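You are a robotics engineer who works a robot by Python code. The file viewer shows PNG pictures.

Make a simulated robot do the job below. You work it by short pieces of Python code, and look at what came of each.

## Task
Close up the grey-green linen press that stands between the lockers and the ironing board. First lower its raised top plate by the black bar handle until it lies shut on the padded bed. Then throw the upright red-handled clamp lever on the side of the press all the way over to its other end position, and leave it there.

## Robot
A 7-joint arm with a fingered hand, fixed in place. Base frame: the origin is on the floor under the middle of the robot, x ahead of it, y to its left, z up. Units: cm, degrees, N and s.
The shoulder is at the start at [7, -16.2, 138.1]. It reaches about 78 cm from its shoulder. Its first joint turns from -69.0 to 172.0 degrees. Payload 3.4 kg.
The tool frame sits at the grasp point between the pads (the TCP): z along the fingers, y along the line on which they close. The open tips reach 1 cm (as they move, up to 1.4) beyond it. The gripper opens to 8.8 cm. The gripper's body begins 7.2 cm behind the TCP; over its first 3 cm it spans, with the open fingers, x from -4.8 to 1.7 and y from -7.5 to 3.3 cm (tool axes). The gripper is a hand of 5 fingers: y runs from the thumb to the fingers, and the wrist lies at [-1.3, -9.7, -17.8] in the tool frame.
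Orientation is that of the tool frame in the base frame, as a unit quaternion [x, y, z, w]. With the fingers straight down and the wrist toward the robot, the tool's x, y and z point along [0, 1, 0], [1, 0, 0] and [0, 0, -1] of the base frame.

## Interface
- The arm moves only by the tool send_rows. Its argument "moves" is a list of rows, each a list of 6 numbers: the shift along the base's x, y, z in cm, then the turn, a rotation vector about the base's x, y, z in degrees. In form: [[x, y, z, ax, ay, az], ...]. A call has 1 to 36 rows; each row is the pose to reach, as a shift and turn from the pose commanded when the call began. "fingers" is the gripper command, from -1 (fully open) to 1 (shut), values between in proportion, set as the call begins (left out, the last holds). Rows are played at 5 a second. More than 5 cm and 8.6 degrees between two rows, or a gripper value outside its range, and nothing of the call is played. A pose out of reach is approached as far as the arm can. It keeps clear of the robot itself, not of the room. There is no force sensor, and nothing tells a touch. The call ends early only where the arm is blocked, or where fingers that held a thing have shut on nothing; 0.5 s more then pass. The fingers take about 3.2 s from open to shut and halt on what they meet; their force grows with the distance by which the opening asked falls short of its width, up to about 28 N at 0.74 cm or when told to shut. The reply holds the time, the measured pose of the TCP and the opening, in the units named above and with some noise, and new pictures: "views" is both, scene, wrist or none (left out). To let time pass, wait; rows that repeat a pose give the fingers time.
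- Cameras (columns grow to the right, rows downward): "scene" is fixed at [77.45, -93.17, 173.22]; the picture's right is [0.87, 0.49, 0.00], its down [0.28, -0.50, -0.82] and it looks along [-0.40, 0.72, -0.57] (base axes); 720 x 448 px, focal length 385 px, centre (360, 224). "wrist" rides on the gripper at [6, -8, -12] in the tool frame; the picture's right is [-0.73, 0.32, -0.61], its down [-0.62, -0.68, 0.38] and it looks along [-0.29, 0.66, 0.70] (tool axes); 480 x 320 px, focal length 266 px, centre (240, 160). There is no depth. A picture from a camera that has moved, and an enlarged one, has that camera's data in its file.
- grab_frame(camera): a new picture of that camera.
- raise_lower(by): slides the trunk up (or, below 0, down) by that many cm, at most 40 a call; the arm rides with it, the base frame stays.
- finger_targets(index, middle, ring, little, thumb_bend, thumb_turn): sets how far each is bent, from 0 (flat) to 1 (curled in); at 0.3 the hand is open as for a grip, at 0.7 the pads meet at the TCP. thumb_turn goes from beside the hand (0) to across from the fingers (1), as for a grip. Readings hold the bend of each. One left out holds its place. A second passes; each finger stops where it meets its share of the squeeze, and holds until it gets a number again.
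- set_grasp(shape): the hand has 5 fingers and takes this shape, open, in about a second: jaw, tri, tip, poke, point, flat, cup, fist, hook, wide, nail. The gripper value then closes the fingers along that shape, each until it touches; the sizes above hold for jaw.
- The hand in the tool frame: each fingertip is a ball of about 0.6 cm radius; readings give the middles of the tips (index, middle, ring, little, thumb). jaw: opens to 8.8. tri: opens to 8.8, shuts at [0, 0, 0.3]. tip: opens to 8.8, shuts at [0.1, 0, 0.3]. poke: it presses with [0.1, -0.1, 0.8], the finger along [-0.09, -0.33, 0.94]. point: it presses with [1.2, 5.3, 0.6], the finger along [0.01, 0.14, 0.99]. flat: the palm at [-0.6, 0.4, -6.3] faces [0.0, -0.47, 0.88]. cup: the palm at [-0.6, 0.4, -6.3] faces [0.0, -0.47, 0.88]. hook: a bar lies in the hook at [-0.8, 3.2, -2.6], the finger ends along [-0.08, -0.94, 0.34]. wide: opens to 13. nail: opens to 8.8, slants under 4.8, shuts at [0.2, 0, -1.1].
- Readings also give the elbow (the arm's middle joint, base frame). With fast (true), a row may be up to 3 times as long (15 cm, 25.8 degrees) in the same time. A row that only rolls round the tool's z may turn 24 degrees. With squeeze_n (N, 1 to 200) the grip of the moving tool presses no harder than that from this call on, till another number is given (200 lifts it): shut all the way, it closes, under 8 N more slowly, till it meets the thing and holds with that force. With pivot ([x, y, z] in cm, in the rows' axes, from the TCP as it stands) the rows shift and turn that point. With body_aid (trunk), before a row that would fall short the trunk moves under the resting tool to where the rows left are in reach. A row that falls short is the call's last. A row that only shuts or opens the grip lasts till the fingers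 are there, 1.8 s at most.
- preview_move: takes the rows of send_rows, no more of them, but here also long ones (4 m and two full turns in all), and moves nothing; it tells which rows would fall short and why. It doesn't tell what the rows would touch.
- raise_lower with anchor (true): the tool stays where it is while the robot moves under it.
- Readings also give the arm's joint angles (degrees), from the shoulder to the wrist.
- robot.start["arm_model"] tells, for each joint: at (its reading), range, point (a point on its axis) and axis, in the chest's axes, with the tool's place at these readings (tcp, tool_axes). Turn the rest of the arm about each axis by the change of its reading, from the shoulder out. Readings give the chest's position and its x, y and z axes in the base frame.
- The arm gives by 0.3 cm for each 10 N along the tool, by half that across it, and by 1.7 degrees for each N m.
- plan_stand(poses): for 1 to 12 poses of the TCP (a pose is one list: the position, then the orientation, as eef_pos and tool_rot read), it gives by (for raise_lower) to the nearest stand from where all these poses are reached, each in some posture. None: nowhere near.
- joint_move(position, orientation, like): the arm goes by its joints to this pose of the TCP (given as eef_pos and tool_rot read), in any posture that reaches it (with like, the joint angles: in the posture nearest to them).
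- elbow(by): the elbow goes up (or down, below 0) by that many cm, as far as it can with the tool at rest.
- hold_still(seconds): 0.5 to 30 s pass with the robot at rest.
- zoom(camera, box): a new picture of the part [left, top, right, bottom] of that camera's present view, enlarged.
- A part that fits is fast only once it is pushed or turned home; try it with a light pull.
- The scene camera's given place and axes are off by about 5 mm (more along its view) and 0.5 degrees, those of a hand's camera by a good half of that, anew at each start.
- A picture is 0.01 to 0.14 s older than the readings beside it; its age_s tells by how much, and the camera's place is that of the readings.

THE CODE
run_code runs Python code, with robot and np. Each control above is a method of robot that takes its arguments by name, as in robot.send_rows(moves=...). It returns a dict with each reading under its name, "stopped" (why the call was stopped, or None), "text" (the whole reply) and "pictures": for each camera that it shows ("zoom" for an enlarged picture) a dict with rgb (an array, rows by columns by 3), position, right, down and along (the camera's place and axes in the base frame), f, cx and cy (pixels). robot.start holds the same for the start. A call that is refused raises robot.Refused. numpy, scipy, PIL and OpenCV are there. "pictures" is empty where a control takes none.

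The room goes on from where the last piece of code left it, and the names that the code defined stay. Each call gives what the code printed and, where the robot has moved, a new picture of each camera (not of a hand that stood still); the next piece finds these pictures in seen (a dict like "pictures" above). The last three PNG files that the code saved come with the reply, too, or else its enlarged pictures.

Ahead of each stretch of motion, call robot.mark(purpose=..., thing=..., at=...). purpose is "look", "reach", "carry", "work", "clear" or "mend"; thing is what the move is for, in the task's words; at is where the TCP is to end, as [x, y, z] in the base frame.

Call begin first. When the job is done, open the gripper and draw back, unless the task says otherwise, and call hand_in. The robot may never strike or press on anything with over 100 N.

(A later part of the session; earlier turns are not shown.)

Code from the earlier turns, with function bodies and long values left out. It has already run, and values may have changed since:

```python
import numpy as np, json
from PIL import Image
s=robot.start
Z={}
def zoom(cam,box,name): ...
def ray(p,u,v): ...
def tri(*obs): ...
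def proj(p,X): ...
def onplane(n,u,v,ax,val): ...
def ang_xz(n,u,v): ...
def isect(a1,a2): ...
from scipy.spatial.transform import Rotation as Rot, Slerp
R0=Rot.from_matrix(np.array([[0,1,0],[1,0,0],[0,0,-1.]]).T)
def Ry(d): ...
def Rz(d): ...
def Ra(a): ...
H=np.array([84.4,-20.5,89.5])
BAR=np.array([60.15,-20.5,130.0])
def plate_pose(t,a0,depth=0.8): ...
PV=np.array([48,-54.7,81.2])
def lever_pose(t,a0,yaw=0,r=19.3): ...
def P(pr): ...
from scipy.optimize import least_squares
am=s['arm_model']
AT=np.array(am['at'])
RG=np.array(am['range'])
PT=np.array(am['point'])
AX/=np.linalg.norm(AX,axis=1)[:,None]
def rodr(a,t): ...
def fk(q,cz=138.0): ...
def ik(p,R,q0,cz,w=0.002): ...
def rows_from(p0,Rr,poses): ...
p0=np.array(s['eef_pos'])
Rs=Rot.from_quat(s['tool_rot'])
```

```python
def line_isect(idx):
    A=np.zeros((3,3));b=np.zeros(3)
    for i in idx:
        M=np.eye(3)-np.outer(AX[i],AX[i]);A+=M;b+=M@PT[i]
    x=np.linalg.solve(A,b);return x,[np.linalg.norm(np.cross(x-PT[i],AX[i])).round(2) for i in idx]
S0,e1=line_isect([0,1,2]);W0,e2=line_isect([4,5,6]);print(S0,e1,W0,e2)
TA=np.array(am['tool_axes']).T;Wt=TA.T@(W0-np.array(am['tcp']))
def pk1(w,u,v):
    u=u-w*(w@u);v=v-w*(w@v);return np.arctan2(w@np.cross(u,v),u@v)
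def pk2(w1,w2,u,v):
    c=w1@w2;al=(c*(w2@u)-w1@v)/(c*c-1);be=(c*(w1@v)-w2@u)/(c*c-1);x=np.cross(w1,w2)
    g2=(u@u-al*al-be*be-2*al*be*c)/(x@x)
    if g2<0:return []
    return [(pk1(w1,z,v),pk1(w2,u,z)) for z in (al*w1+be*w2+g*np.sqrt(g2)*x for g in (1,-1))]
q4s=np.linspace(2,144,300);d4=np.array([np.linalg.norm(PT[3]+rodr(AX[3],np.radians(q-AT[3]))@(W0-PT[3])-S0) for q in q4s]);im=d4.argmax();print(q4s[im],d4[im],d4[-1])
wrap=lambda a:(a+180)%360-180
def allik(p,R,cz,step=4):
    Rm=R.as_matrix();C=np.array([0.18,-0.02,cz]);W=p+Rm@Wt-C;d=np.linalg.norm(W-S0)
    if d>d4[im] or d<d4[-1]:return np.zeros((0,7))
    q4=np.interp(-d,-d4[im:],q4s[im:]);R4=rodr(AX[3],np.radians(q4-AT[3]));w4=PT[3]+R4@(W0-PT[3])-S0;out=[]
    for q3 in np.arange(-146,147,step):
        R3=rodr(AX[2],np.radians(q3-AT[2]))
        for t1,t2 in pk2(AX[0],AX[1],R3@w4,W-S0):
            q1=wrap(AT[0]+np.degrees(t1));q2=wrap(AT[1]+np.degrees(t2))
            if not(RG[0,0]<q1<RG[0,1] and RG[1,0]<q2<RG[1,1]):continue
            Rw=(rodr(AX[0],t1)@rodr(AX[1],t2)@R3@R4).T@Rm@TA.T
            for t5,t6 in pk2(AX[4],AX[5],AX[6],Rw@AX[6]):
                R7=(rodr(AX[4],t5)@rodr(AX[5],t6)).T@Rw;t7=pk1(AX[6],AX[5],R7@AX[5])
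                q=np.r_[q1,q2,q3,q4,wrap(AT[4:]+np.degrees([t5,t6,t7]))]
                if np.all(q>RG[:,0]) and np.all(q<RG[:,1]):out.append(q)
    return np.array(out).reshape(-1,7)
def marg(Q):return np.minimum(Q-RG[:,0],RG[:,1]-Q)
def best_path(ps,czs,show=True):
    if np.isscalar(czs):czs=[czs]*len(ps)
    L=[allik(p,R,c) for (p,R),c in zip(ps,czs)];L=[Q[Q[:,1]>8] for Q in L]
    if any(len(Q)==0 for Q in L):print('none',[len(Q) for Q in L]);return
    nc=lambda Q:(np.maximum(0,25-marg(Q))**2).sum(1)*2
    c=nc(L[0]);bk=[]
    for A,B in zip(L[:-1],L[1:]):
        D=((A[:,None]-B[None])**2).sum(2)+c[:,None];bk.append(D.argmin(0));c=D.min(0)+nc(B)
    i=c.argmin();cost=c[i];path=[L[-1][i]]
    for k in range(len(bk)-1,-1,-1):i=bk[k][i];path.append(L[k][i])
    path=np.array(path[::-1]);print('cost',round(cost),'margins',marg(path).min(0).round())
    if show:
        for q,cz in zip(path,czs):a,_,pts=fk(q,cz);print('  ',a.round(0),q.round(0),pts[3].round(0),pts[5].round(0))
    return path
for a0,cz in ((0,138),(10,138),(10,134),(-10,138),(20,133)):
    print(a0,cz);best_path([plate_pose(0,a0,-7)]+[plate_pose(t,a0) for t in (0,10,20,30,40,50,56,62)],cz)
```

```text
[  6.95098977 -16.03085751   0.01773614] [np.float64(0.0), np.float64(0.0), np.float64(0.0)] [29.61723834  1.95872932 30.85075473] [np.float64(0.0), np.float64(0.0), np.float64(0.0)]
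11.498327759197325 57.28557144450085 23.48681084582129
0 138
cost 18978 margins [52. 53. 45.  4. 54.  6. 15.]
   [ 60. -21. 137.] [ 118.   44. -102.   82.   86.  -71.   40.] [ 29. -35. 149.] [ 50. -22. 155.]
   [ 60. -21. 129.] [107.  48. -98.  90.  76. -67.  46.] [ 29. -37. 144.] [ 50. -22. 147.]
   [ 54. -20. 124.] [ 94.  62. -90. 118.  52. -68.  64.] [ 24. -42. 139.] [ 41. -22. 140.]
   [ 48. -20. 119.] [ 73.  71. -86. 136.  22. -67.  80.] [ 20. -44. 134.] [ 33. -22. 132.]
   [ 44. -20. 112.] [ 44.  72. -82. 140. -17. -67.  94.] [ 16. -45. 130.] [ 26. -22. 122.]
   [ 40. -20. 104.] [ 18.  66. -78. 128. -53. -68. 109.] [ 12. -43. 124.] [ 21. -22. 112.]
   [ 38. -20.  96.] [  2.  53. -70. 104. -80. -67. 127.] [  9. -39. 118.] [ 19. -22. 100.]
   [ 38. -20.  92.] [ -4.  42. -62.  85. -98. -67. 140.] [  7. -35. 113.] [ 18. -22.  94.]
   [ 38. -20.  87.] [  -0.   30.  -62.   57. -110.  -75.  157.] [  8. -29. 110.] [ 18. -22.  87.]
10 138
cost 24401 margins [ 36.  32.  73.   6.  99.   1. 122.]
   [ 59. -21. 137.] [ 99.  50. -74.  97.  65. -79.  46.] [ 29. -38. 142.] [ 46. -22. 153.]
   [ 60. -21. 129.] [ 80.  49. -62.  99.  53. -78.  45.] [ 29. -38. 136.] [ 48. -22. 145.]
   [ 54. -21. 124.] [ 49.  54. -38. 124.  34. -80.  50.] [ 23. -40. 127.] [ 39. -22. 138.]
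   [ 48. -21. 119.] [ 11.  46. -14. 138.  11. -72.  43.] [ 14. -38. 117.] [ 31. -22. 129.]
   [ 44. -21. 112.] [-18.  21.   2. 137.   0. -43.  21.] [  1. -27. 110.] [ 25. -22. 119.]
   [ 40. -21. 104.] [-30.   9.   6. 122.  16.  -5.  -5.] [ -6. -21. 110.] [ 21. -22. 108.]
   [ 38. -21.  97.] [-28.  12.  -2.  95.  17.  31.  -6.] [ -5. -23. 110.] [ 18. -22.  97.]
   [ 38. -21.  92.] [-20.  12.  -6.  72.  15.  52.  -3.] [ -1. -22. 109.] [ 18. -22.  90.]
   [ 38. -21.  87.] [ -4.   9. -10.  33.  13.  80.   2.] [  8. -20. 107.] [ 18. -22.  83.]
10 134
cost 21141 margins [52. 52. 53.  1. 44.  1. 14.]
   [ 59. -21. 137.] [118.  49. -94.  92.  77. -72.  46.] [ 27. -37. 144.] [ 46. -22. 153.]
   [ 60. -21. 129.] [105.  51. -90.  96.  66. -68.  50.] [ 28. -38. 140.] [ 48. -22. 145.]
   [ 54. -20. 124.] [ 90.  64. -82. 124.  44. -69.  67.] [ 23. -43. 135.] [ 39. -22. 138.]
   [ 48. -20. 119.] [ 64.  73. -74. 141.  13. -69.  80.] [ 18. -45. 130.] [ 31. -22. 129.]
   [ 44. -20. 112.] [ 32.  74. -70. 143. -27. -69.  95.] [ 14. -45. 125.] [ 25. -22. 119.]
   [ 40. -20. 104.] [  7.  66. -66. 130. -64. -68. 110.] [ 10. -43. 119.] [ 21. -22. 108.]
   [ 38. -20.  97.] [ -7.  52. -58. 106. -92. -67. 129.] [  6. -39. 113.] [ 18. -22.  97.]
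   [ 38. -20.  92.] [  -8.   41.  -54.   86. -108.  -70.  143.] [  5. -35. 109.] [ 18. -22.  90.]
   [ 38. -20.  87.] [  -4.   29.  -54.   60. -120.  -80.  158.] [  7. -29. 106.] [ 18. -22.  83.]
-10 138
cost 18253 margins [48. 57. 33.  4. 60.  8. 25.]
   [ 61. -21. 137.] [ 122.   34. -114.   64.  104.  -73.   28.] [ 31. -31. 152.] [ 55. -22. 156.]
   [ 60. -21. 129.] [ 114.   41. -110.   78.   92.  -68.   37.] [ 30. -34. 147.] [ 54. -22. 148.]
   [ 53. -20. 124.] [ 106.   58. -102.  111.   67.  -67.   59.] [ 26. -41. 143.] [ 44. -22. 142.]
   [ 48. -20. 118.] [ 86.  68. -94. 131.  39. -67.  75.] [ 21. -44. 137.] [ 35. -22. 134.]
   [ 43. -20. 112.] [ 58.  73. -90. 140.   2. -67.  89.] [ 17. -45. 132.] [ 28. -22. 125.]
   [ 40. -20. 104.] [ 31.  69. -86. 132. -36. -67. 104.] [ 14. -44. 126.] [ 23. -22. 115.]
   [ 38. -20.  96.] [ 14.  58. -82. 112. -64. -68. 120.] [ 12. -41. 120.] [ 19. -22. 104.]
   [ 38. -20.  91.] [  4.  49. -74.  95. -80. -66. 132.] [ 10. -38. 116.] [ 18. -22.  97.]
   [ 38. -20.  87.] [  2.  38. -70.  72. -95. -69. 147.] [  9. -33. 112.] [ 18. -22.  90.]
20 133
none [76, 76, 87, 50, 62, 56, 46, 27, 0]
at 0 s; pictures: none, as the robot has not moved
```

```python
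for a0,yaw,cz in ((-10,0,108),(-15,0,108),(-10,-25,108),(-20,-25,108),(-10,-25,103),(0,-45,108),(-10,-90,108),(10,-90,108)):
    print(a0,yaw,cz);best_path([lever_pose(0,a0,yaw,24.5)]+[lever_pose(t,a0,yaw) for t in (0,15,30,45,60,75,90,100)],cz)
pp,Rp=plate_pose(0,3,-7)
Q=allik(pp,Rp,138);Q=Q[Q[:,5]<0];print(Q.round(0))
qg=Q[np.argmin(abs(Q[:,2]+98))]
for u in np.linspace(0,1,11):
    a,b,pts=fk(AT+(qg-AT)*u);print(round(u,1),a.round(0),b[:,2].round(2),pts[5].round(0))
```

```text
-10 0 108
none [77, 109, 130, 55, 31, 36, 30, 31, 0]
-15 0 108
none [43, 88, 163, 66, 29, 33, 36, 35, 0]
-10 -25 108
cost 13155 margins [22. 31. 77. 36. 15.  1. 77.]
   [ 48. -55. 106.] [-38. 116.  42.  54. 102. -75.   8.] [ 18. -43. 119.] [ 42. -53. 125.]
   [ 48. -55. 101.] [-44. 110.  46.  62.  97. -71.  12.] [ 17. -44. 116.] [ 42. -53. 120.]
   [ 43. -55. 100.] [-40.  85.  62.  87.  79. -71.  19.] [  8. -47. 107.] [ 32. -53. 117.]
   [ 38. -55.  98.] [-41.  66.  70. 102.  75. -63.  16.] [  1. -45. 100.] [ 23. -53. 111.]
   [ 34. -55.  95.] [-37.  47.  70. 108.  79. -51.   2.] [ -4. -41.  92.] [ 16. -53. 104.]
   [ 31. -55.  91.] [-27.  30.  70. 105.  94. -47. -24.] [ -4. -34.  85.] [ 11. -53.  95.]
   [ 29. -55.  86.] [-20.  21.  70.  92. 118. -50. -56.] [ -2. -29.  81.] [  9. -53.  85.]
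   [ 29. -55.  81.] [-12.  18.  70.  71. 137. -65. -81.] [  2. -28.  80.] [  9. -53.  75.]
   [ 29. -55.  78.] [ -6.  23.  66.  47. 149. -80. -95.] [  5. -31.  81.] [ 11. -53.  68.]
-20 -25 108
cost 16661 margins [17. 15. 77. 26. 27.  0. 85.]
   [ 48. -55. 106.] [-48. 132.  18.  28. 137. -81.  -9.] [ 25. -38. 120.] [ 45. -55. 126.]
   [ 48. -55. 101.] [-49. 122.  34.  42. 118. -76.  -0.] [ 22. -41. 118.] [ 45. -55. 121.]
   [ 43. -55. 100.] [-36.  93.  54.  76.  87. -77.  14.] [ 11. -47. 110.] [ 35. -55. 118.]
   [ 38. -55.  98.] [-35.  71.  66.  94.  79. -74.  13.] [  4. -46. 101.] [ 25. -55. 114.]
   [ 34. -55.  95.] [-31.  52.  70. 103.  79. -66.   3.] [ -1. -42.  93.] [ 18. -55. 107.]
   [ 31. -55.  91.] [-34.  38.  70. 103.  93. -51. -17.] [ -5. -37.  89.] [ 12. -55.  98.]
   [ 29. -55.  86.] [-24.  25.  70.  93. 111. -53. -46.] [ -3. -32.  83.] [  9. -55.  88.]
   [ 29. -55.  81.] [-15.  21.  70.  75. 129. -64. -72.] [  1. -30.  81.] [  9. -55.  78.]
   [ 29. -55.  78.] [ -8.  23.  70.  54. 137. -77. -87.] [  4. -31.  81.] [ 10. -55.  71.]
-10 -25 103
cost 13219 margins [22. 24. 69. 36. 25.  0. 89.]
   [ 48. -55. 106.] [-38. 123.  42.  43. 107. -81.   2.] [ 20. -41. 116.] [ 42. -53. 125.]
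   [ 48. -55. 101.] [-42. 114.  50.  55.  98. -78.   9.] [ 18. -43. 113.] [ 42. -53. 120.]
   [ 43. -55. 100.] [-37.  90.  66.  83.  80. -78.  17.] [ 10. -47. 104.] [ 32. -53. 117.]
   [ 38. -55.  98.] [-43.  71.  78. 100.  78. -69.  17.] [  2. -46.  97.] [ 23. -53. 111.]
   [ 34. -55.  95.] [-44.  53.  78. 108.  82. -52.   8.] [ -4. -42.  91.] [ 16. -53. 104.]
   [ 31. -55.  91.] [-30.  35.  74. 108.  92. -48. -14.] [ -4. -36.  82.] [ 11. -53.  95.]
   [ 29. -55.  86.] [-20.  23.  74. 100. 110. -50. -43.] [ -1. -30.  77.] [  9. -53.  85.]
   [ 29. -55.  81.] [-11.  17.  74.  83. 130. -60. -69.] [  2. -28.  75.] [  9. -53.  75.]
   [ 29. -55.  78.] [ -5.  18.  74.  66. 139. -72. -83.] [  5. -28.  75.] [ 11. -53.  68.]
0 -45 108
cost 14239 margins [ 0. 39. 77. 26. 87.  5. 97.]
   [ 48. -55. 106.] [-34. 108.  46.  74.  77. -76.  42.] [ 15. -45. 117.] [ 40. -49. 123.]
   [ 48. -55. 101.] [-42. 103.  50.  79.  72. -73.  46.] [ 15. -46. 114.] [ 40. -49. 118.]
   [ 43. -55. 100.] [-45.  81.  66. 100.  59. -71.  51.] [  6. -47. 106.] [ 31. -49. 115.]
   [ 38. -55.  98.] [-47.  62.  70. 113.  53. -58.  52.] [ -1. -45.  99.] [ 23. -49. 109.]
   [ 34. -55.  95.] [-66.  50.  70. 118.  40. -27.  69.] [ -9. -41. 100.] [ 16. -49. 102.]
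   [ 31. -55.  91.] [-52.  35.  58. 113.  53.  -7.  43.] [-11. -36.  92.] [ 12. -49.  93.]
   [ 29. -55.  86.] [-47.  30.  46. 100.  34.  21.  61.] [-10. -33.  89.] [ 10. -49.  83.]
   [ 29. -55.  81.] [-33.  27.  38.  79.  25.  47.  69.] [ -6. -31.  84.] [ 11. -49.  73.]
   [ 29. -55.  78.] [-20.  26.  34.  58.  21.  66.  75.] [  0. -31.  82.] [ 13. -49.  67.]
-10 -90 108
cost 37839 margins [12.  9. 81. 25. 29.  2. 64.]
   [ 48. -55. 106.] [ -37.  138.    2.   52.  -59.   75. -108.] [ 23. -37. 125.] [ 47. -48. 125.]
   [ 48. -55. 100.] [ -38.  135.    2.   60.  -63.   69. -102.] [ 23. -38. 124.] [ 47. -48. 120.]
   [ 43. -55. 100.] [ -8. 125. -14.  89. -82.  56. -83.] [ 12. -42. 125.] [ 37. -48. 118.]
   [ 38. -55.  98.] [  20.  123.  -42.  107. -101.   40.  -65.] [  4. -43. 123.] [ 28. -48. 114.]
   [ 34. -55.  95.] [ -32.   52.   66.  118. -131.   79.  -93.] [ -1. -42.  93.] [ 20. -48. 108.]
   [ 31. -55.  91.] [ -44.   37.   66.  119. -129.   50.  -94.] [ -8. -37.  91.] [ 14. -48.  99.]
   [ 29. -55.  86.] [ -54.   33.   54.  111. -131.   12.  -89.] [-12. -35.  92.] [ 10. -48.  90.]
   [ 29. -55.  81.] [ -50.   33.   38.   95. -135.  -19.  -83.] [-10. -34.  90.] [ 10. -48.  80.]
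   [ 29. -55.  78.] [ -41.   35.   26.   80. -135.  -39.  -79.] [ -7. -35.  88.] [ 10. -48.  73.]
10 -90 108
cost 43821 margins [15.  7. 85. 14. 70.  2. 33.]
   [ 48. -55. 106.] [-31. 140.   2.  73.  94. -72.  96.] [ 22. -36. 127.] [ 47. -42. 122.]
   [ 48. -55. 101.] [-35. 137.   2.  78.  90. -68. 103.] [ 22. -37. 125.] [ 47. -42. 116.]
   [ 43. -55. 100.] [-12. 126. -10. 101.  70. -66. 125.] [ 13. -41. 125.] [ 38. -42. 115.]
   [ 38. -55.  98.] [ 25. 114. -38. 118.  47. -69. 138.] [  5. -45. 119.] [ 29. -42. 111.]
   [ 34. -55.  95.] [-51.  58.  62. 128.  23. -79. 117.] [ -3. -44.  98.] [ 22. -42. 105.]
   [ 31. -55.  91.] [-23.  26.  58. 130.  16. -64.  91.] [ -2. -32.  83.] [ 17. -42.  98.]
   [ 29. -55.  86.] [-32.  16.  54. 122.   9. -33. 106.] [ -7. -27.  82.] [ 14. -42.  89.]
   [ 29. -55.  81.] [-28.  10.  50. 107. -22.  -6. 139.] [ -6. -23.  81.] [ 13. -42.  80.]
   [ 29. -55.  78.] [-25.  10.  46.  93.  35.  15.  87.] [ -4. -23.  80.] [ 14. -42.  74.]
[[ 143.   33. -146.   87.  110.  -43.   40.]
 [ 141.   35. -142.   87.  106.  -46.   41.]
 [ 139.   37. -138.   87.  103.  -49.   42.]
 [ 137.   39. -134.   87.  100.  -51.   43.]
 [ 135.   40. -130.   87.   97.  -54.   43.]
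 [ 133.   41. -126.   87.   95.  -56.   43.]
 [ 131.   42. -122.   87.   93.  -59.   44.]
 [ 129.   43. -118.   87.   91.  -61.   44.]
 [ 126.   44. -114.   87.   89.  -63.   44.]
 [ 124.   45. -110.   87.   87.  -65.   43.]
 [ 121.   46. -106.   87.   85.  -68.   43.]
 [ 119.   46. -102.   87.   83.  -70.   43.]
 [ 116.   46.  -98.   87.   81.  -72.   43.]
 [ 114.   46.  -94.   87.   79.  -74.   42.]
 [ 111.   47.  -90.   87.   78.  -76.   42.]
 [ 109.   46.  -86.   87.   76.  -78.   41.]
 [ 106.   46.  -82.   87.   74.  -80.   41.]
 [ -37.  147.   34.   87.  110.  -43.   40.]
 [ -39.  145.   38.   87.  106.  -46.   41.]
 [ -41.  143.   42.   87.  103.  -49.   42.]
 [ -43.  141.   46.   87.  100.  -51.   43.]
 [ -45.  140.   50.   87.   97.  -54.   43.]
 [ -47.  139.   54.   87.   95.  -56.   43.]
 [ -49.  138.   58.   87.   93.  -59.   44.]
 [ -51.  137.   62.   87.   91.  -61.   44.]
 [ -54.  136.   66.   87.   89.  -63.   44.]
 [ -56.  135.   70.   87.   87.  -65.   43.]
 [ -59.  134.   74.   87.   85.  -67.   43.]
 [ -61.  134.   78.   87.   83.  -70.   43.]
 [ -64.  134.   82.   87.   81.  -72.   43.]
 [ 137.  -22.  134.   87. -102.  -50.  -57.]
 [ 139.  -20.  138.   87. -105.  -47.  -56.]
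 [ 141.  -18.  142.   87. -109.  -44.  -55.]
 [ 143.  -16.  146.   87. -113.  -41.  -53.]]
0.0 [ 40.   3. 151.] [ 0.  0. -1.] [ 30.   2. 169.]
0.1 [ 38.   9. 152.] [-0.22  0.49 -0.84] [ 32.  -0. 169.]
0.2 [ 37.  14. 156.] [-0.32  0.85 -0.42] [ 35.  -2. 168.]
0.3 [ 40.  15. 162.] [-0.2   0.97  0.11] [ 37.  -4. 167.]
0.4 [ 45.  13. 167.] [0.13 0.84 0.53] [ 39.  -7. 166.]
0.5 [ 52.   7. 170.] [0.55 0.51 0.66] [ 41.  -9. 165.]
0.6 [ 59.   0. 168.] [0.88 0.13 0.45] [ 43. -11. 163.]
0.7 [ 64.  -7. 162.] [ 0.99 -0.16  0.01] [ 45. -14. 161.]
0.8 [ 66. -13. 154.] [ 0.83 -0.27 -0.49] [ 47. -17. 159.]
0.9 [ 64. -18. 145.] [ 0.48 -0.2  -0.86] [ 48. -19. 157.]
1.0 [ 60. -21. 137.] [ 0.05 -0.   -1.  ] [ 49. -22. 154.]
at 0 s; pictures: none, as the robot has not moved
```

```python
def Rx(d): return Rot.from_rotvec([np.radians(d),0,0])
def lever_pose2(t,beta,yaw,back=0,r=18.5,a0=0):
    R=Ry(-a0)*Rz(yaw)*Rx(-beta)*R0;p=PV+[0,0,r]+R.apply([0,0,0.8-back])
    return PV+Ry(-t).apply(p-PV),Ry(-t)*R
print(lever_pose2(0,45,0)[1].as_matrix().round(2))
for beta in (30,45,60):
  for yaw in (0,-20,-40):
    for cz in (125,118,110):
        print(beta,yaw,cz,end=' ');best_path([lever_pose2(0,beta,yaw,7)]+[lever_pose2(t,beta,yaw) for t in (0,15,30,45,60,75,90,105)],cz,show=False)
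print('locker corner', [onplane(s['pictures']['scene'],476,68,1,y) for y in (15,20,25)])
print('locker foot',onplane(s['pictures']['wrist'],33,250,2,0),onplane(s['pictures']['wrist'],92,187,2,0))
```

```text
[[ 0.    1.    0.  ]
 [ 0.71  0.   -0.71]
 [-0.71  0.   -0.71]]
30 0 125 none [125, 142, 83, 94, 112, 57, 43, 0, 0]
30 0 118 none [116, 123, 87, 72, 78, 27, 35, 0, 0]
30 0 110 none [71, 94, 76, 37, 48, 41, 26, 26, 0]
30 -20 125 none [96, 131, 117, 81, 99, 66, 30, 0, 0]
30 -20 118 none [84, 118, 94, 53, 70, 29, 33, 36, 0]
30 -20 110 cost 10789 margins [ 25.  34.  93.  21.  98.   9. 130.]
30 -40 125 none [55, 88, 121, 53, 90, 104, 42, 73, 0]
30 -40 118 cost 24838 margins [ 13.  20.  89.  25.  86.   9. 105.]
30 -40 110 cost 14687 margins [ 18.  18.  93.  18.  86.   0. 108.]
45 0 125 none [111, 113, 59, 95, 85, 39, 33, 0, 0]
45 0 118 none [111, 133, 55, 76, 61, 29, 28, 28, 0]
45 0 110 none [85, 104, 85, 43, 47, 26, 21, 21, 0]
45 -20 125 none [52, 108, 65, 55, 104, 36, 34, 59, 0]
45 -20 118 none [44, 94, 128, 49, 67, 20, 28, 27, 0]
45 -20 110 cost 30715 margins [ 27.  23.  89.  17.  62.   3. 101.]
45 -40 125 none [22, 36, 60, 76, 74, 48, 42, 31, 0]
45 -40 118 cost 46630 margins [ 11.   7. 105.  24.  89.   4.  78.]
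45 -40 110 cost 54889 margins [22.  6. 97. 16. 57.  0. 87.]
60 0 125 none [67, 60, 81, 96, 36, 32, 28, 0, 0]
60 0 118 none [80, 81, 56, 77, 17, 24, 24, 19, 0]
60 0 110 cost 18227 margins [  5.  40. 105.  20.  25.   0.   0.]
60 -20 125 none [20, 53, 46, 30, 30, 26, 26, 35, 0]
60 -20 118 cost 49486 margins [ 47.  31. 109.  27.  89.   3. 109.]
60 -20 110 cost 23373 margins [ 26.  12. 113.  17.  58.   0.  15.]
60 -40 125 cost 43443 margins [48. 32.  1. 36. 53.  5. 73.]
60 -40 118 cost 14636 margins [ 38.  33. 109.  27.  75.   1.   8.]
60 -40 110 none [0, 16, 12, 16, 12, 16, 16, 18, 22]
locker corner [array([ 52.04,  15.  , 149.17]), array([ 50.87,  20.  , 148.06]), array([ 49.69,  25.  , 146.95])]
locker foot [53.52 17.33  0.  ] [93.63 17.02  0.  ]
at 0 s; pictures: none, as the robot has not moved
```

```python
pp,Rp=plate_pose(0,3,-8)
robot.mark(purpose='reach',thing='black bar handle of the top plate',at=list(map(float,plate_pose(0,3)[0].round(1))))
try:
    r=robot.joint_move(position=list(map(float,pp)),orientation=list(map(float,Rp.as_quat())),like=[119,46,-102,87,83,-70,43])
    print(r['text'])
except robot.Refused as e: print('refused',e)
```

```text
clock: 4.5
eef_pos: [59.73, -20.5, 137.94]
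tool_rot: [0.706, 0.707, 0.02, 0.018]
finger_gap: 8.8
shape: jaw
bend: [0.3, 0.3, 0.3, 0.3, 0.3, 0.97]
fingertips: [[0.44, 4.91, 0.25], [-0.93, 5.0, 0.25], [-2.36, 4.99, -0.04], [-3.64, 4.78, -1.63], [0.0, -4.97, 0.07]]
joint angles: [121.3, 44.9, -104.3, 86.0, 84.9, -69.1, 42.8]
elbow: [27.68, -35.94, 149.88]
trunk travel left (down, up): [-86.7, 7.3]
chest position: [0.1, -0.26, 138.1]
chest axes: [[1.0, 0.0, -0.0008], [0.0, 1.0, 0.0018], [0.0008, -0.0018, 1.0]]
at 4 s; pictures: scene, wrist
```

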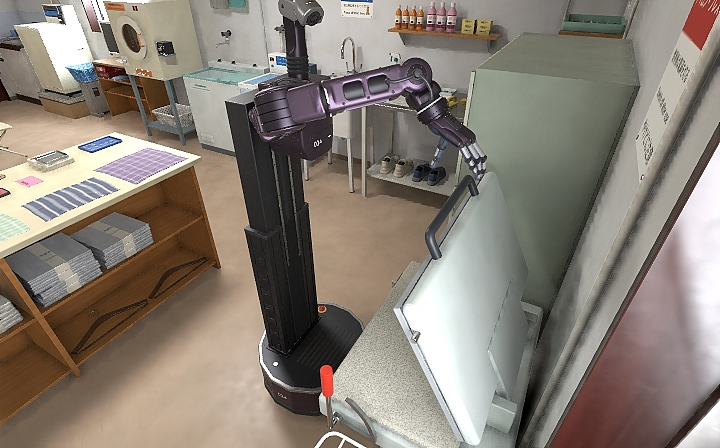

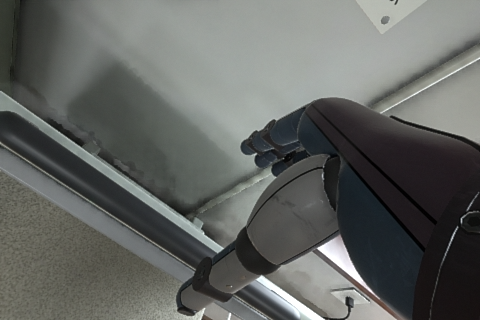

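```python
from PIL import ImageDraw
Z['wB']=seen['wrist'];Z['sB']=seen['scene']
def overlay(p,pts,name,k=2):
    im=Image.fromarray(p['rgb']).resize((p['rgb'].shape[1]*k,p['rgb'].shape[0]*k),Image.LANCZOS);d=ImageDraw.Draw(im)
    for X in pts:
        u,v=proj(p,X)*k;d.ellipse([u-2,v-2,u+2,v+2],fill=(0,255,0))
    im.save(name)
def tips(r):
    return np.array(r['eef_pos'])+Rot.from_quat(r['tool_rot']).apply(r['fingertips'])
overlay(Z['wB'],[[60.15,y,130] for y in np.arange(-35,-6,2)]+list(tips(r)),'o1.png')
p=zoom('scene',[400,120,520,270],'s7');overlay(p,[[60.15,y,130] for y in np.arange(-35,-6,2)]+list(tips(r)),'s7.png',2)
cur=(pp,Rp)
for a0 in (-5,3,8):
    ps=[plate_pose(t,a0) for t in np.linspace(0,63,22)]
    print(a0,robot.preview_move(moves=rows_from(*cur,ps))['text'])
```

```text
s7 1149.1 61.3 310.6 (448, 720, 3)
-5 every row is in reach
fingertips at the last pose, as now bent (base frame): [[40.7, -20.0, 89.9], [40.9, -21.4, 89.9], [40.6, -22.8, 90.1], [39.2, -24.1, 90.8], [35.4, -20.5, 81.6]]
3 every row is in reach
fingertips at the last pose, as now bent (base frame): [[40.2, -20.0, 90.4], [40.3, -21.4, 90.4], [40.1, -22.8, 90.5], [38.5, -24.1, 91.0], [36.1, -20.5, 81.4]]
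8 would fall short: row 22 (row 22: joint 6, 7 at its end (1 is at the shoulder); short by 0.4 cm and 1.0 degrees; another posture of the arm reaches the last pose; with body_aid the robot looks for a place from which the rows are in reach)
fingertips at the last pose, as now bent (base frame): [[39.8, -20.0, 90.6], [40.0, -21.4, 90.6], [39.7, -22.8, 90.7], [38.1, -24.1, 91.1], [36.5, -20.5, 81.3]]
at 4 s; pictures: scene, wrist, o1.png, s7.png
```

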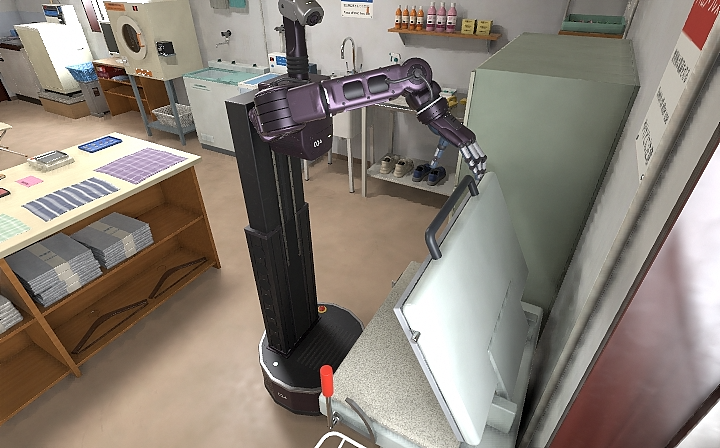

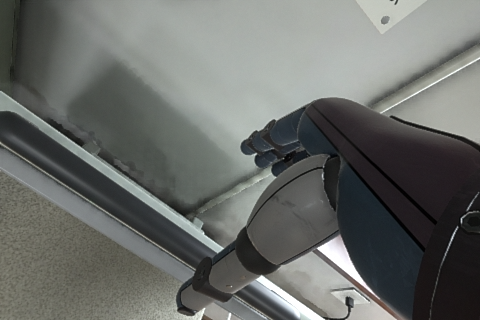

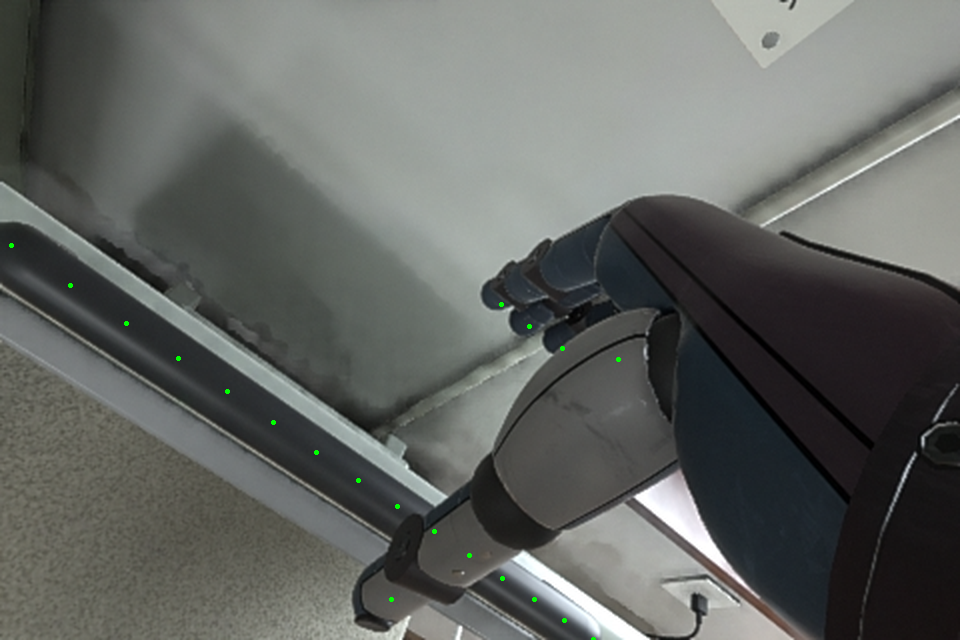

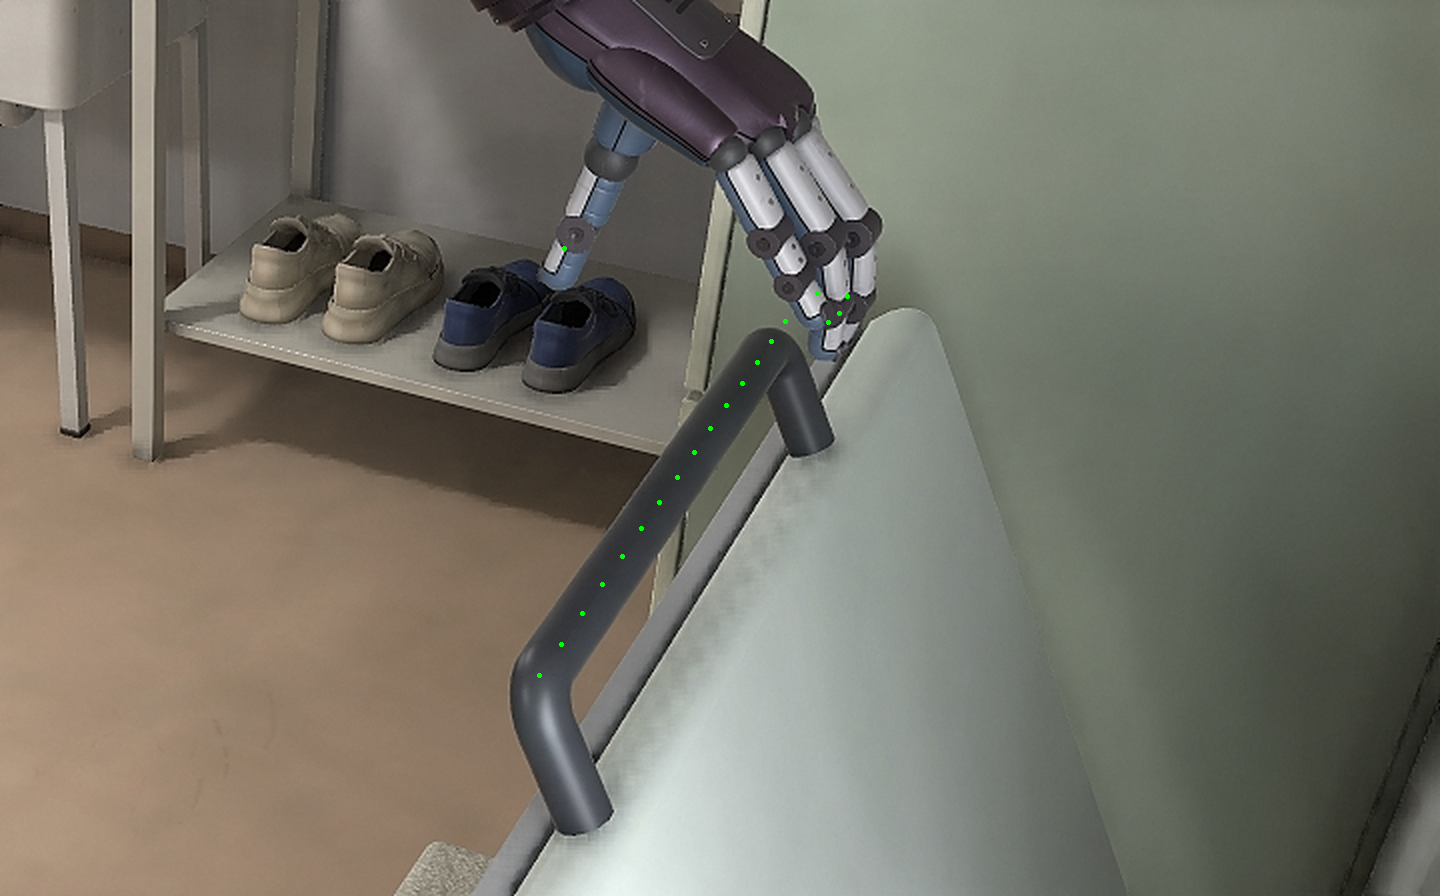

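```python
rB=r
p=zoom('scene',[422,135,502,190],'s8');overlay(p,list(tips(r)),'s8.png',1)
p=zoom('wrist',[225,115,315,185],'w5');overlay(p,list(tips(r)),'w5.png',1)
p=zoom('wrist',[150,250,255,320],'w6');overlay(p,list(tips(r)),'w6.png',1)
print(proj('s8',tips(r)),proj('w5',tips(r)),proj('w6',tips(r)))
```

```text
s8 3134.0 -470.8 724.9 (448, 720, 3)
w5 1215.6 102.9 205.7 (320, 480, 3)
w6 1215.6 411.4 -411.4 (320, 480, 3)
[[517.58399426 281.96796336]
 [506.68908932 304.95988174]
 [492.12533019 317.97265696]
 [476.81884847 277.39822658]
 [131.16685931 217.02948803]] [[151.43202337 169.62760942]
 [215.40054278 221.02577671]
 [290.43218873 270.51916794]
 [419.83528305 295.6101841 ]
 [-99.42877208 844.54627483]] [[ 459.93202337 -447.47239058]
 [ 523.90054278 -396.07422329]
 [ 598.93218873 -346.58083206]
 [ 728.33528305 -321.4898159 ]
 [ 209.07122792  227.44627483]]
at 4 s; pictures: s8.png, w5.png, w6.png
```

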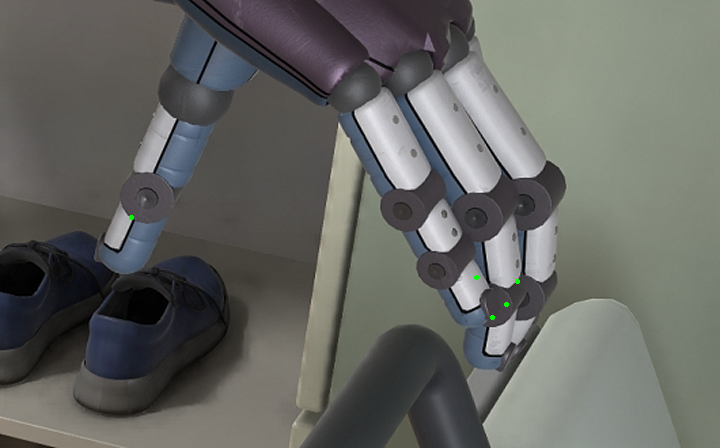

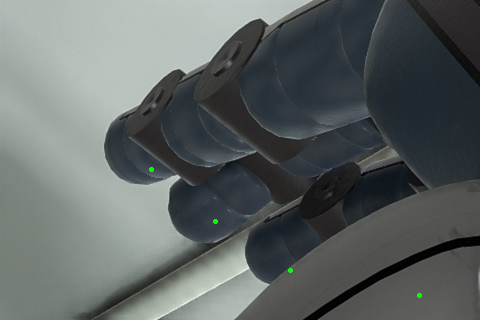

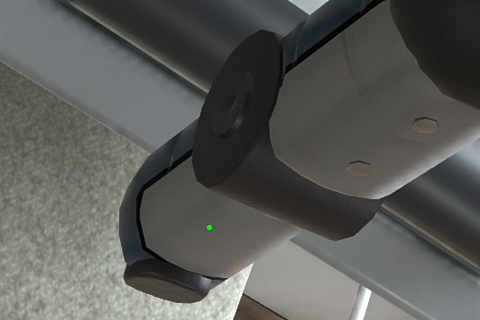

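```python
def corr(n,c):
    p=Z[n] if isinstance(n,str) else n;k=0 if abs(p['position'][1]+93.17)<.01 else 6
    B=np.c_[p['right'],p['down'],p['along']];B2=B@Rot.from_rotvec(np.radians(c[k+3:k+6])).as_matrix()
    q=dict(p);q['position']=p['position']+B@c[k:k+3];q['right'],q['down'],q['along']=B2.T;return q
T=tips(rB)
known=[('s8',123,249,T[4]),('s8',486,348,T[2]),('s8',470,306,T[3]),('w5',142,147,T[0]),('w5',206,205,T[1]),('w5',282,250,T[2])]
# lines along y: name -> observations (picture,u,v,side offset in radii)
bar_obs=[('s6',351,0),('s6',255,138),('s1',370,72),('s6',420,5),('s6',305,175),('s1',385,105),('w4',272,173),('w4',200,113),('w2',284,71),('w4',234,226),('w4',160,166),('w2',257,88)]
pts_obs=[[('s1',180,378),('w3',85,128)],[('s4',212,105),('w2',380,245)]]
front_obs=[('s2',345,2),('s2',265,120),('s4',201,0),('s4',0,290),('w3',420,318),('w3',90,135)]
def dline(n,u,v,xz,c):
    o,d=ray(corr(n,c),u,v);d=d[[0,2]]/np.linalg.norm(d[[0,2]]);e=xz-o[[0,2]];return d[0]*e[1]-d[1]*e[0]
def res(x):
    c=x[:12];out=list(c/np.array([.5,.5,.8,.4,.4,.4,.3,.3,.4,.25,.25,.25]))
    for n,u,v,X in known:
        o,d=ray(corr(n,c),u,v);out+=list(np.cross(X-o,d)/0.12)
    for n,u,v in bar_obs:out.append((abs(dline(n,u,v,x[12:14],c))-x[14])/0.1)
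    for n,u,v in front_obs:out.append(dline(n,u,v,x[15:17],c)/0.3)
    for i,ob in enumerate(pts_obs):
        for n,u,v in ob:
            o,d=ray(corr(n,c),u,v);out+=list(np.cross(x[17+3*i:20+3*i]-o,d)/0.2)
    return np.array(out)
sol=least_squares(res,np.r_[np.zeros(12),60.15,130,.95,42.4,84.4,42.4,7.7,84.1,60.2,-50.3,123.6]);C=sol.x[:12];print(sol.x.round(2),sol.cost)
def op(n,u,v,ax,val): return onplane(corr(n,C),u,v,ax,val)
def tr(*ob): return tri(*[(corr(n,C),u,v) for n,u,v in ob])
ys=sol.x[21]
print('sole',op('s3',77,77,1,ys),op('s3',252,431,1,ys),'far',tr(('s1',433,57),('w0',180,63)))
zb=sol.x[16]
print('bed',op('w0',160,88,2,zb),op('w0',290,185,2,zb),op('s2',270,228,2,zb),op('s2',640,430,2,zb),op('w2',68,182,2,zb),op('w2',35,318,2,zb))
print('feet',tr(('s1',417,129),('w1',128,147)),tr(('s1',275,362),('w2',280,112)))
overlay(corr('wB',C),[[sol.x[12],y,sol.x[13]] for y in np.arange(-35,-6,2)]+list(T),'o1.png')
```

```text
[ 2.0000e-02 -2.3000e-01 -1.5000e-01  3.7000e-01  5.0000e-02  6.0000e-02
  1.6000e-01  2.9000e-01  1.5000e-01  4.0000e-02 -2.0000e-02  7.0000e-02
  5.9900e+01  1.3008e+02  9.6000e-01  4.2200e+01  8.5260e+01  4.2370e+01
  7.4500e+00  8.5660e+01  5.9790e+01 -4.9790e+01  1.2397e+02] 3.0638811727190567
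sole [ 59.95 -49.79 124.03] [ 75.89 -49.79  94.66] far (array([ 59.18,   8.28, 123.22]), [0.43, 0.43])
bed [76.42  7.4  85.26] [ 76.37 -30.92  85.26] [ 46.11 -49.53  85.26] [ 67.74 -49.63  85.26] [ 67.95 -50.36  85.26] [ 54.03 -50.93  85.26]
feet (array([ 62.07,  -6.81, 125.58]), [0.0, 0.0]) (array([ 62.08, -35.22, 125.92]), [0.23, 0.23])
at 4 s; pictures: o1.png
```

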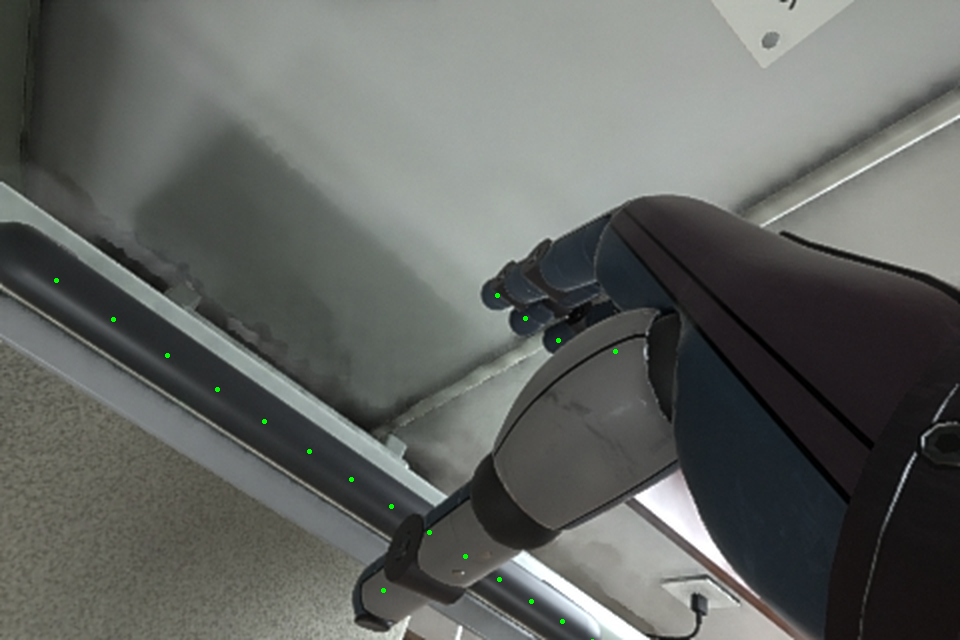

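```python
BAR=np.array([59.9,-20.5,130.1]);H=np.array([83.7,-20.5,90.0]);A0=2;DP=1.0
def interp(a,b,n,ease=False):
    sl=Slerp([0,1],Rot.concatenate([a[1],b[1]]));us=np.arange(1,n+1)/n
    if ease: us=us*us*(3-2*us)
    return [(a[0]+(b[0]-a[0])*u,sl(u)) for u in us]
def go(ps,**k):
    global cur
    r=robot.send_rows(moves=rows_from(*cur,ps),**k);cur=ps[-1];print(r['text']);print('aim',cur[0].round(2));return r
g=plate_pose(0,A0,DP)
robot.mark(purpose='reach',thing='black bar handle of the top plate',at=list(map(float,g[0].round(1))))
r=go(interp(cur,g,7,True),fingers=-0.1)
r=go([g],fingers=1,squeeze_n=25)
p=zoom('scene',[400,150,510,260],'s9');overlay(corr(p,C),list(tips(r)),'s9.png',1)
```

```text
clock: 6.2
eef_pos: [60.19, -20.55, 129.17]
tool_rot: [0.707, 0.707, 0.012, 0.01]
finger_gap: 4.7
shape: jaw
bend: [0.48, 0.48, 0.48, 0.48, 0.5, 1.0]
fingertips: [[0.46, 2.97, 0.22], [-0.87, 2.99, 0.37], [-2.25, 3.13, -0.04], [-3.51, 3.14, -0.94], [0.05, -2.99, 0.22]]
joint angles: [112.2, 47.5, -106.2, 91.9, 76.4, -62.3, 49.4]
elbow: [28.36, -36.93, 146.15]
joints allow a turn about the tool's z of: [70.0, -80.0]
trunk travel left (down, up): [-86.7, 7.3]
chest position: [0.13, -0.27, 138.1]
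chest axes: [[1.0, 0.0, -0.001], [0.0, 1.0, 0.0019], [0.001, -0.0019, 1.0]]
aim [ 59.93 -20.5  129.1 ]
clock: 9.2
eef_pos: [59.93, -20.67, 128.77]
tool_rot: [0.705, 0.709, 0.011, 0.009]
finger_gap: 0.35
shape: jaw
bend: [0.71, 0.71, 0.7, 0.66, 0.65, 1.0]
fingertips: [[0.35, 0.52, 0.31], [-0.83, 0.1, 0.23], [-2.35, 0.68, -0.01], [-3.65, 1.22, -0.98], [-0.04, -0.94, 0.07]]
joint angles: [111.9, 47.7, -106.4, 92.3, 76.2, -62.0, 49.4]
elbow: [28.56, -37.02, 146.46]
joints allow a turn about the tool's z of: [70.0, -80.0]
trunk travel left (down, up): [-86.7, 7.3]
chest position: [0.23, -0.28, 138.14]
chest axes: [[1.0, 0.0, -0.0013], [0.0, 1.0, 0.002], [0.0013, -0.002, 1.0]]
aim [ 59.93 -20.5  129.1 ]
s9 1567.0 -26.9 301.4 (448, 720, 3)
at 9 s; pictures: scene, wrist, s9.png
```

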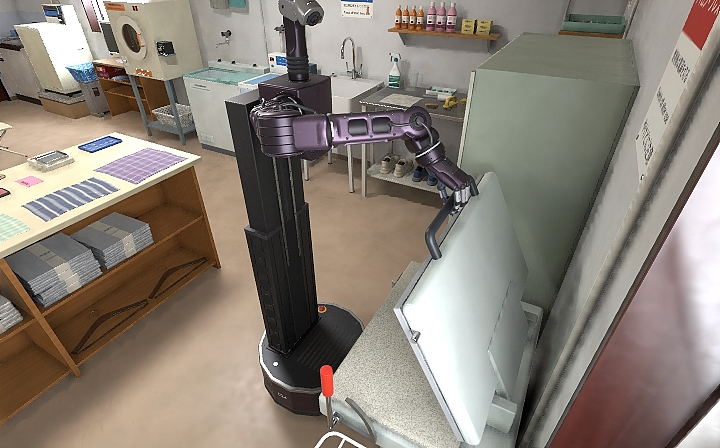

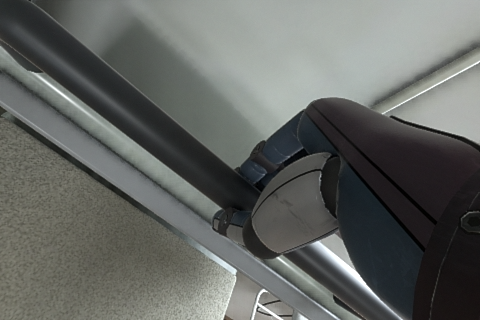

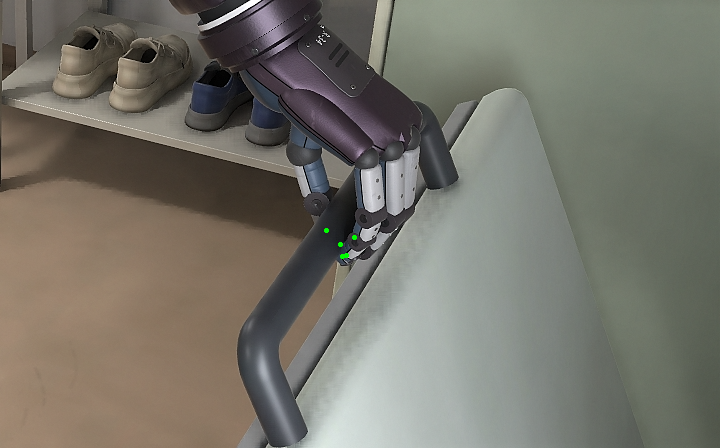

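```python
Z['wC']=seen['wrist'];rC=r
DP=1.4
robot.mark(purpose='work',thing='top plate by its black bar handle',at=list(map(float,plate_pose(61.5,A0,DP)[0].round(1))))
ts=np.cumsum([0.6,1.2,1.8]+[2.3]*19+[1.8,1.2,0.7]);print(ts[-1])
r=go([plate_pose(t,A0,DP) for t in ts])
p=zoom('scene',[290,230,560,448],'s10')
```

```text
50.99999999999999
clock: 14.7
eef_pos: [38.96, -20.56, 96.05]
tool_rot: [0.633, 0.632, 0.317, 0.315]
finger_gap: 0.18
shape: jaw
bend: [0.71, 0.73, 0.72, 0.7, 0.69, 1.0]
fingertips: [[0.51, 0.14, 0.22], [-0.75, -0.02, 0.02], [-2.18, 0.37, -0.2], [-3.47, 0.84, -1.09], [-0.03, -0.37, -0.04]]
joint angles: [16.5, 52.7, -89.4, 100.6, -77.5, -78.4, 130.8]
elbow: [13.04, -38.99, 117.72]
joints allow a turn about the tool's z of: [140.0, -100.0]
trunk travel left (down, up): [-86.7, 7.3]
chest position: [0.19, -0.25, 138.03]
chest axes: [[1.0, 0.0, -0.0013], [0.0, 1.0, 0.0023], [0.0013, -0.0023, 1.0]]
aim [ 38.68 -20.5   95.9 ]
s10 790.7 226.4 -12.3 (448, 720, 3)
at 15 s; pictures: scene, wrist, s10.png
```

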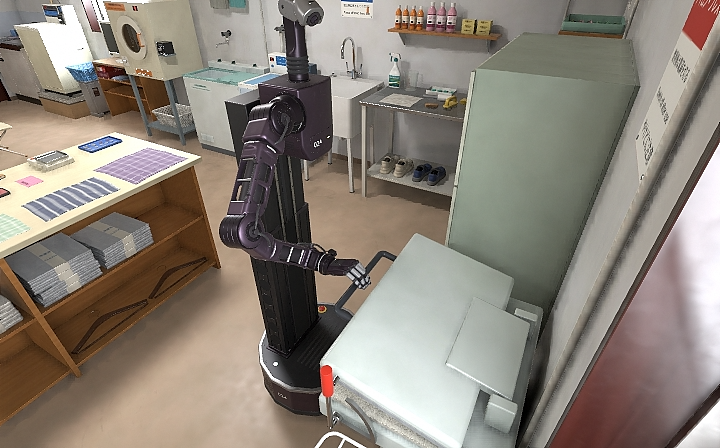

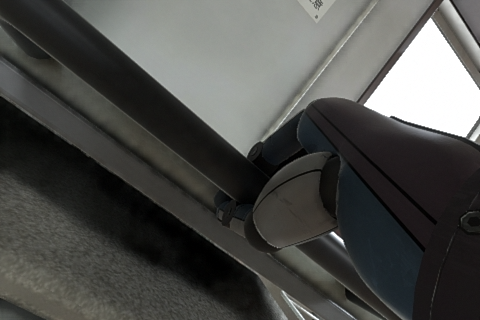

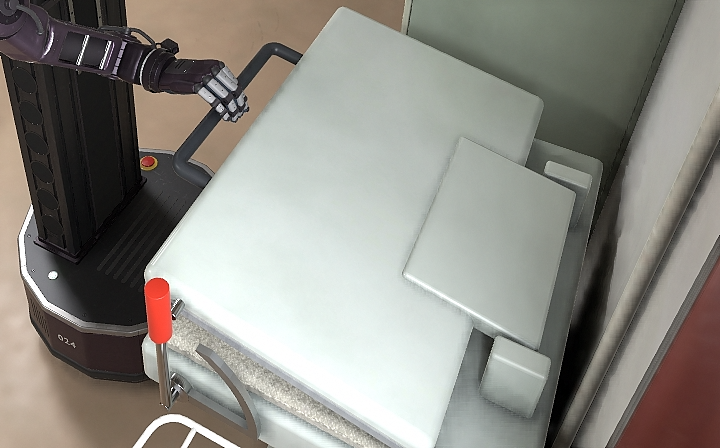

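```python
Z['wD']=seen['wrist'];rD=r
p=zoom('scene',[310,345,475,448],'s11')
def rotH(X,t): 
    X=np.array(X,float);h=np.array([H[0],0,H[2]]);return h+Ry(-t).apply(X-h)
F=[[59.95,-49.79,124.03],[75.89,-49.79,94.66],op('s4',324,286,1,-51.6)]
overlay(corr(p,C),[rotH(X,51) for X in F],'s11.png',2)
overlay(corr('wD',C),[rotH([59.9,y,130.1],51) for y in np.arange(-35,-6,2)]+[rotH([59.8,y,124],51) for y in np.arange(-49,8,2)]+[[42.2,y,85.3] for y in np.arange(-49,8,2)],'o1.png')
print(robot.preview_move(moves=rows_from(*cur,[plate_pose(t,A0,DP) for t in np.arange(52,66,1.)]))['text'])
```

```text
s11 1673.5 218.6 -526.3 (448, 720, 3)
every row is in reach
fingertips at the last pose, as now bent (base frame): [[38.8, -20.0, 84.9], [38.5, -21.3, 84.7], [38.5, -22.7, 85.2], [37.9, -24.0, 86.0], [38.5, -20.5, 84.6]]
at 15 s; pictures: scene, wrist, s11.png, o1.png
```

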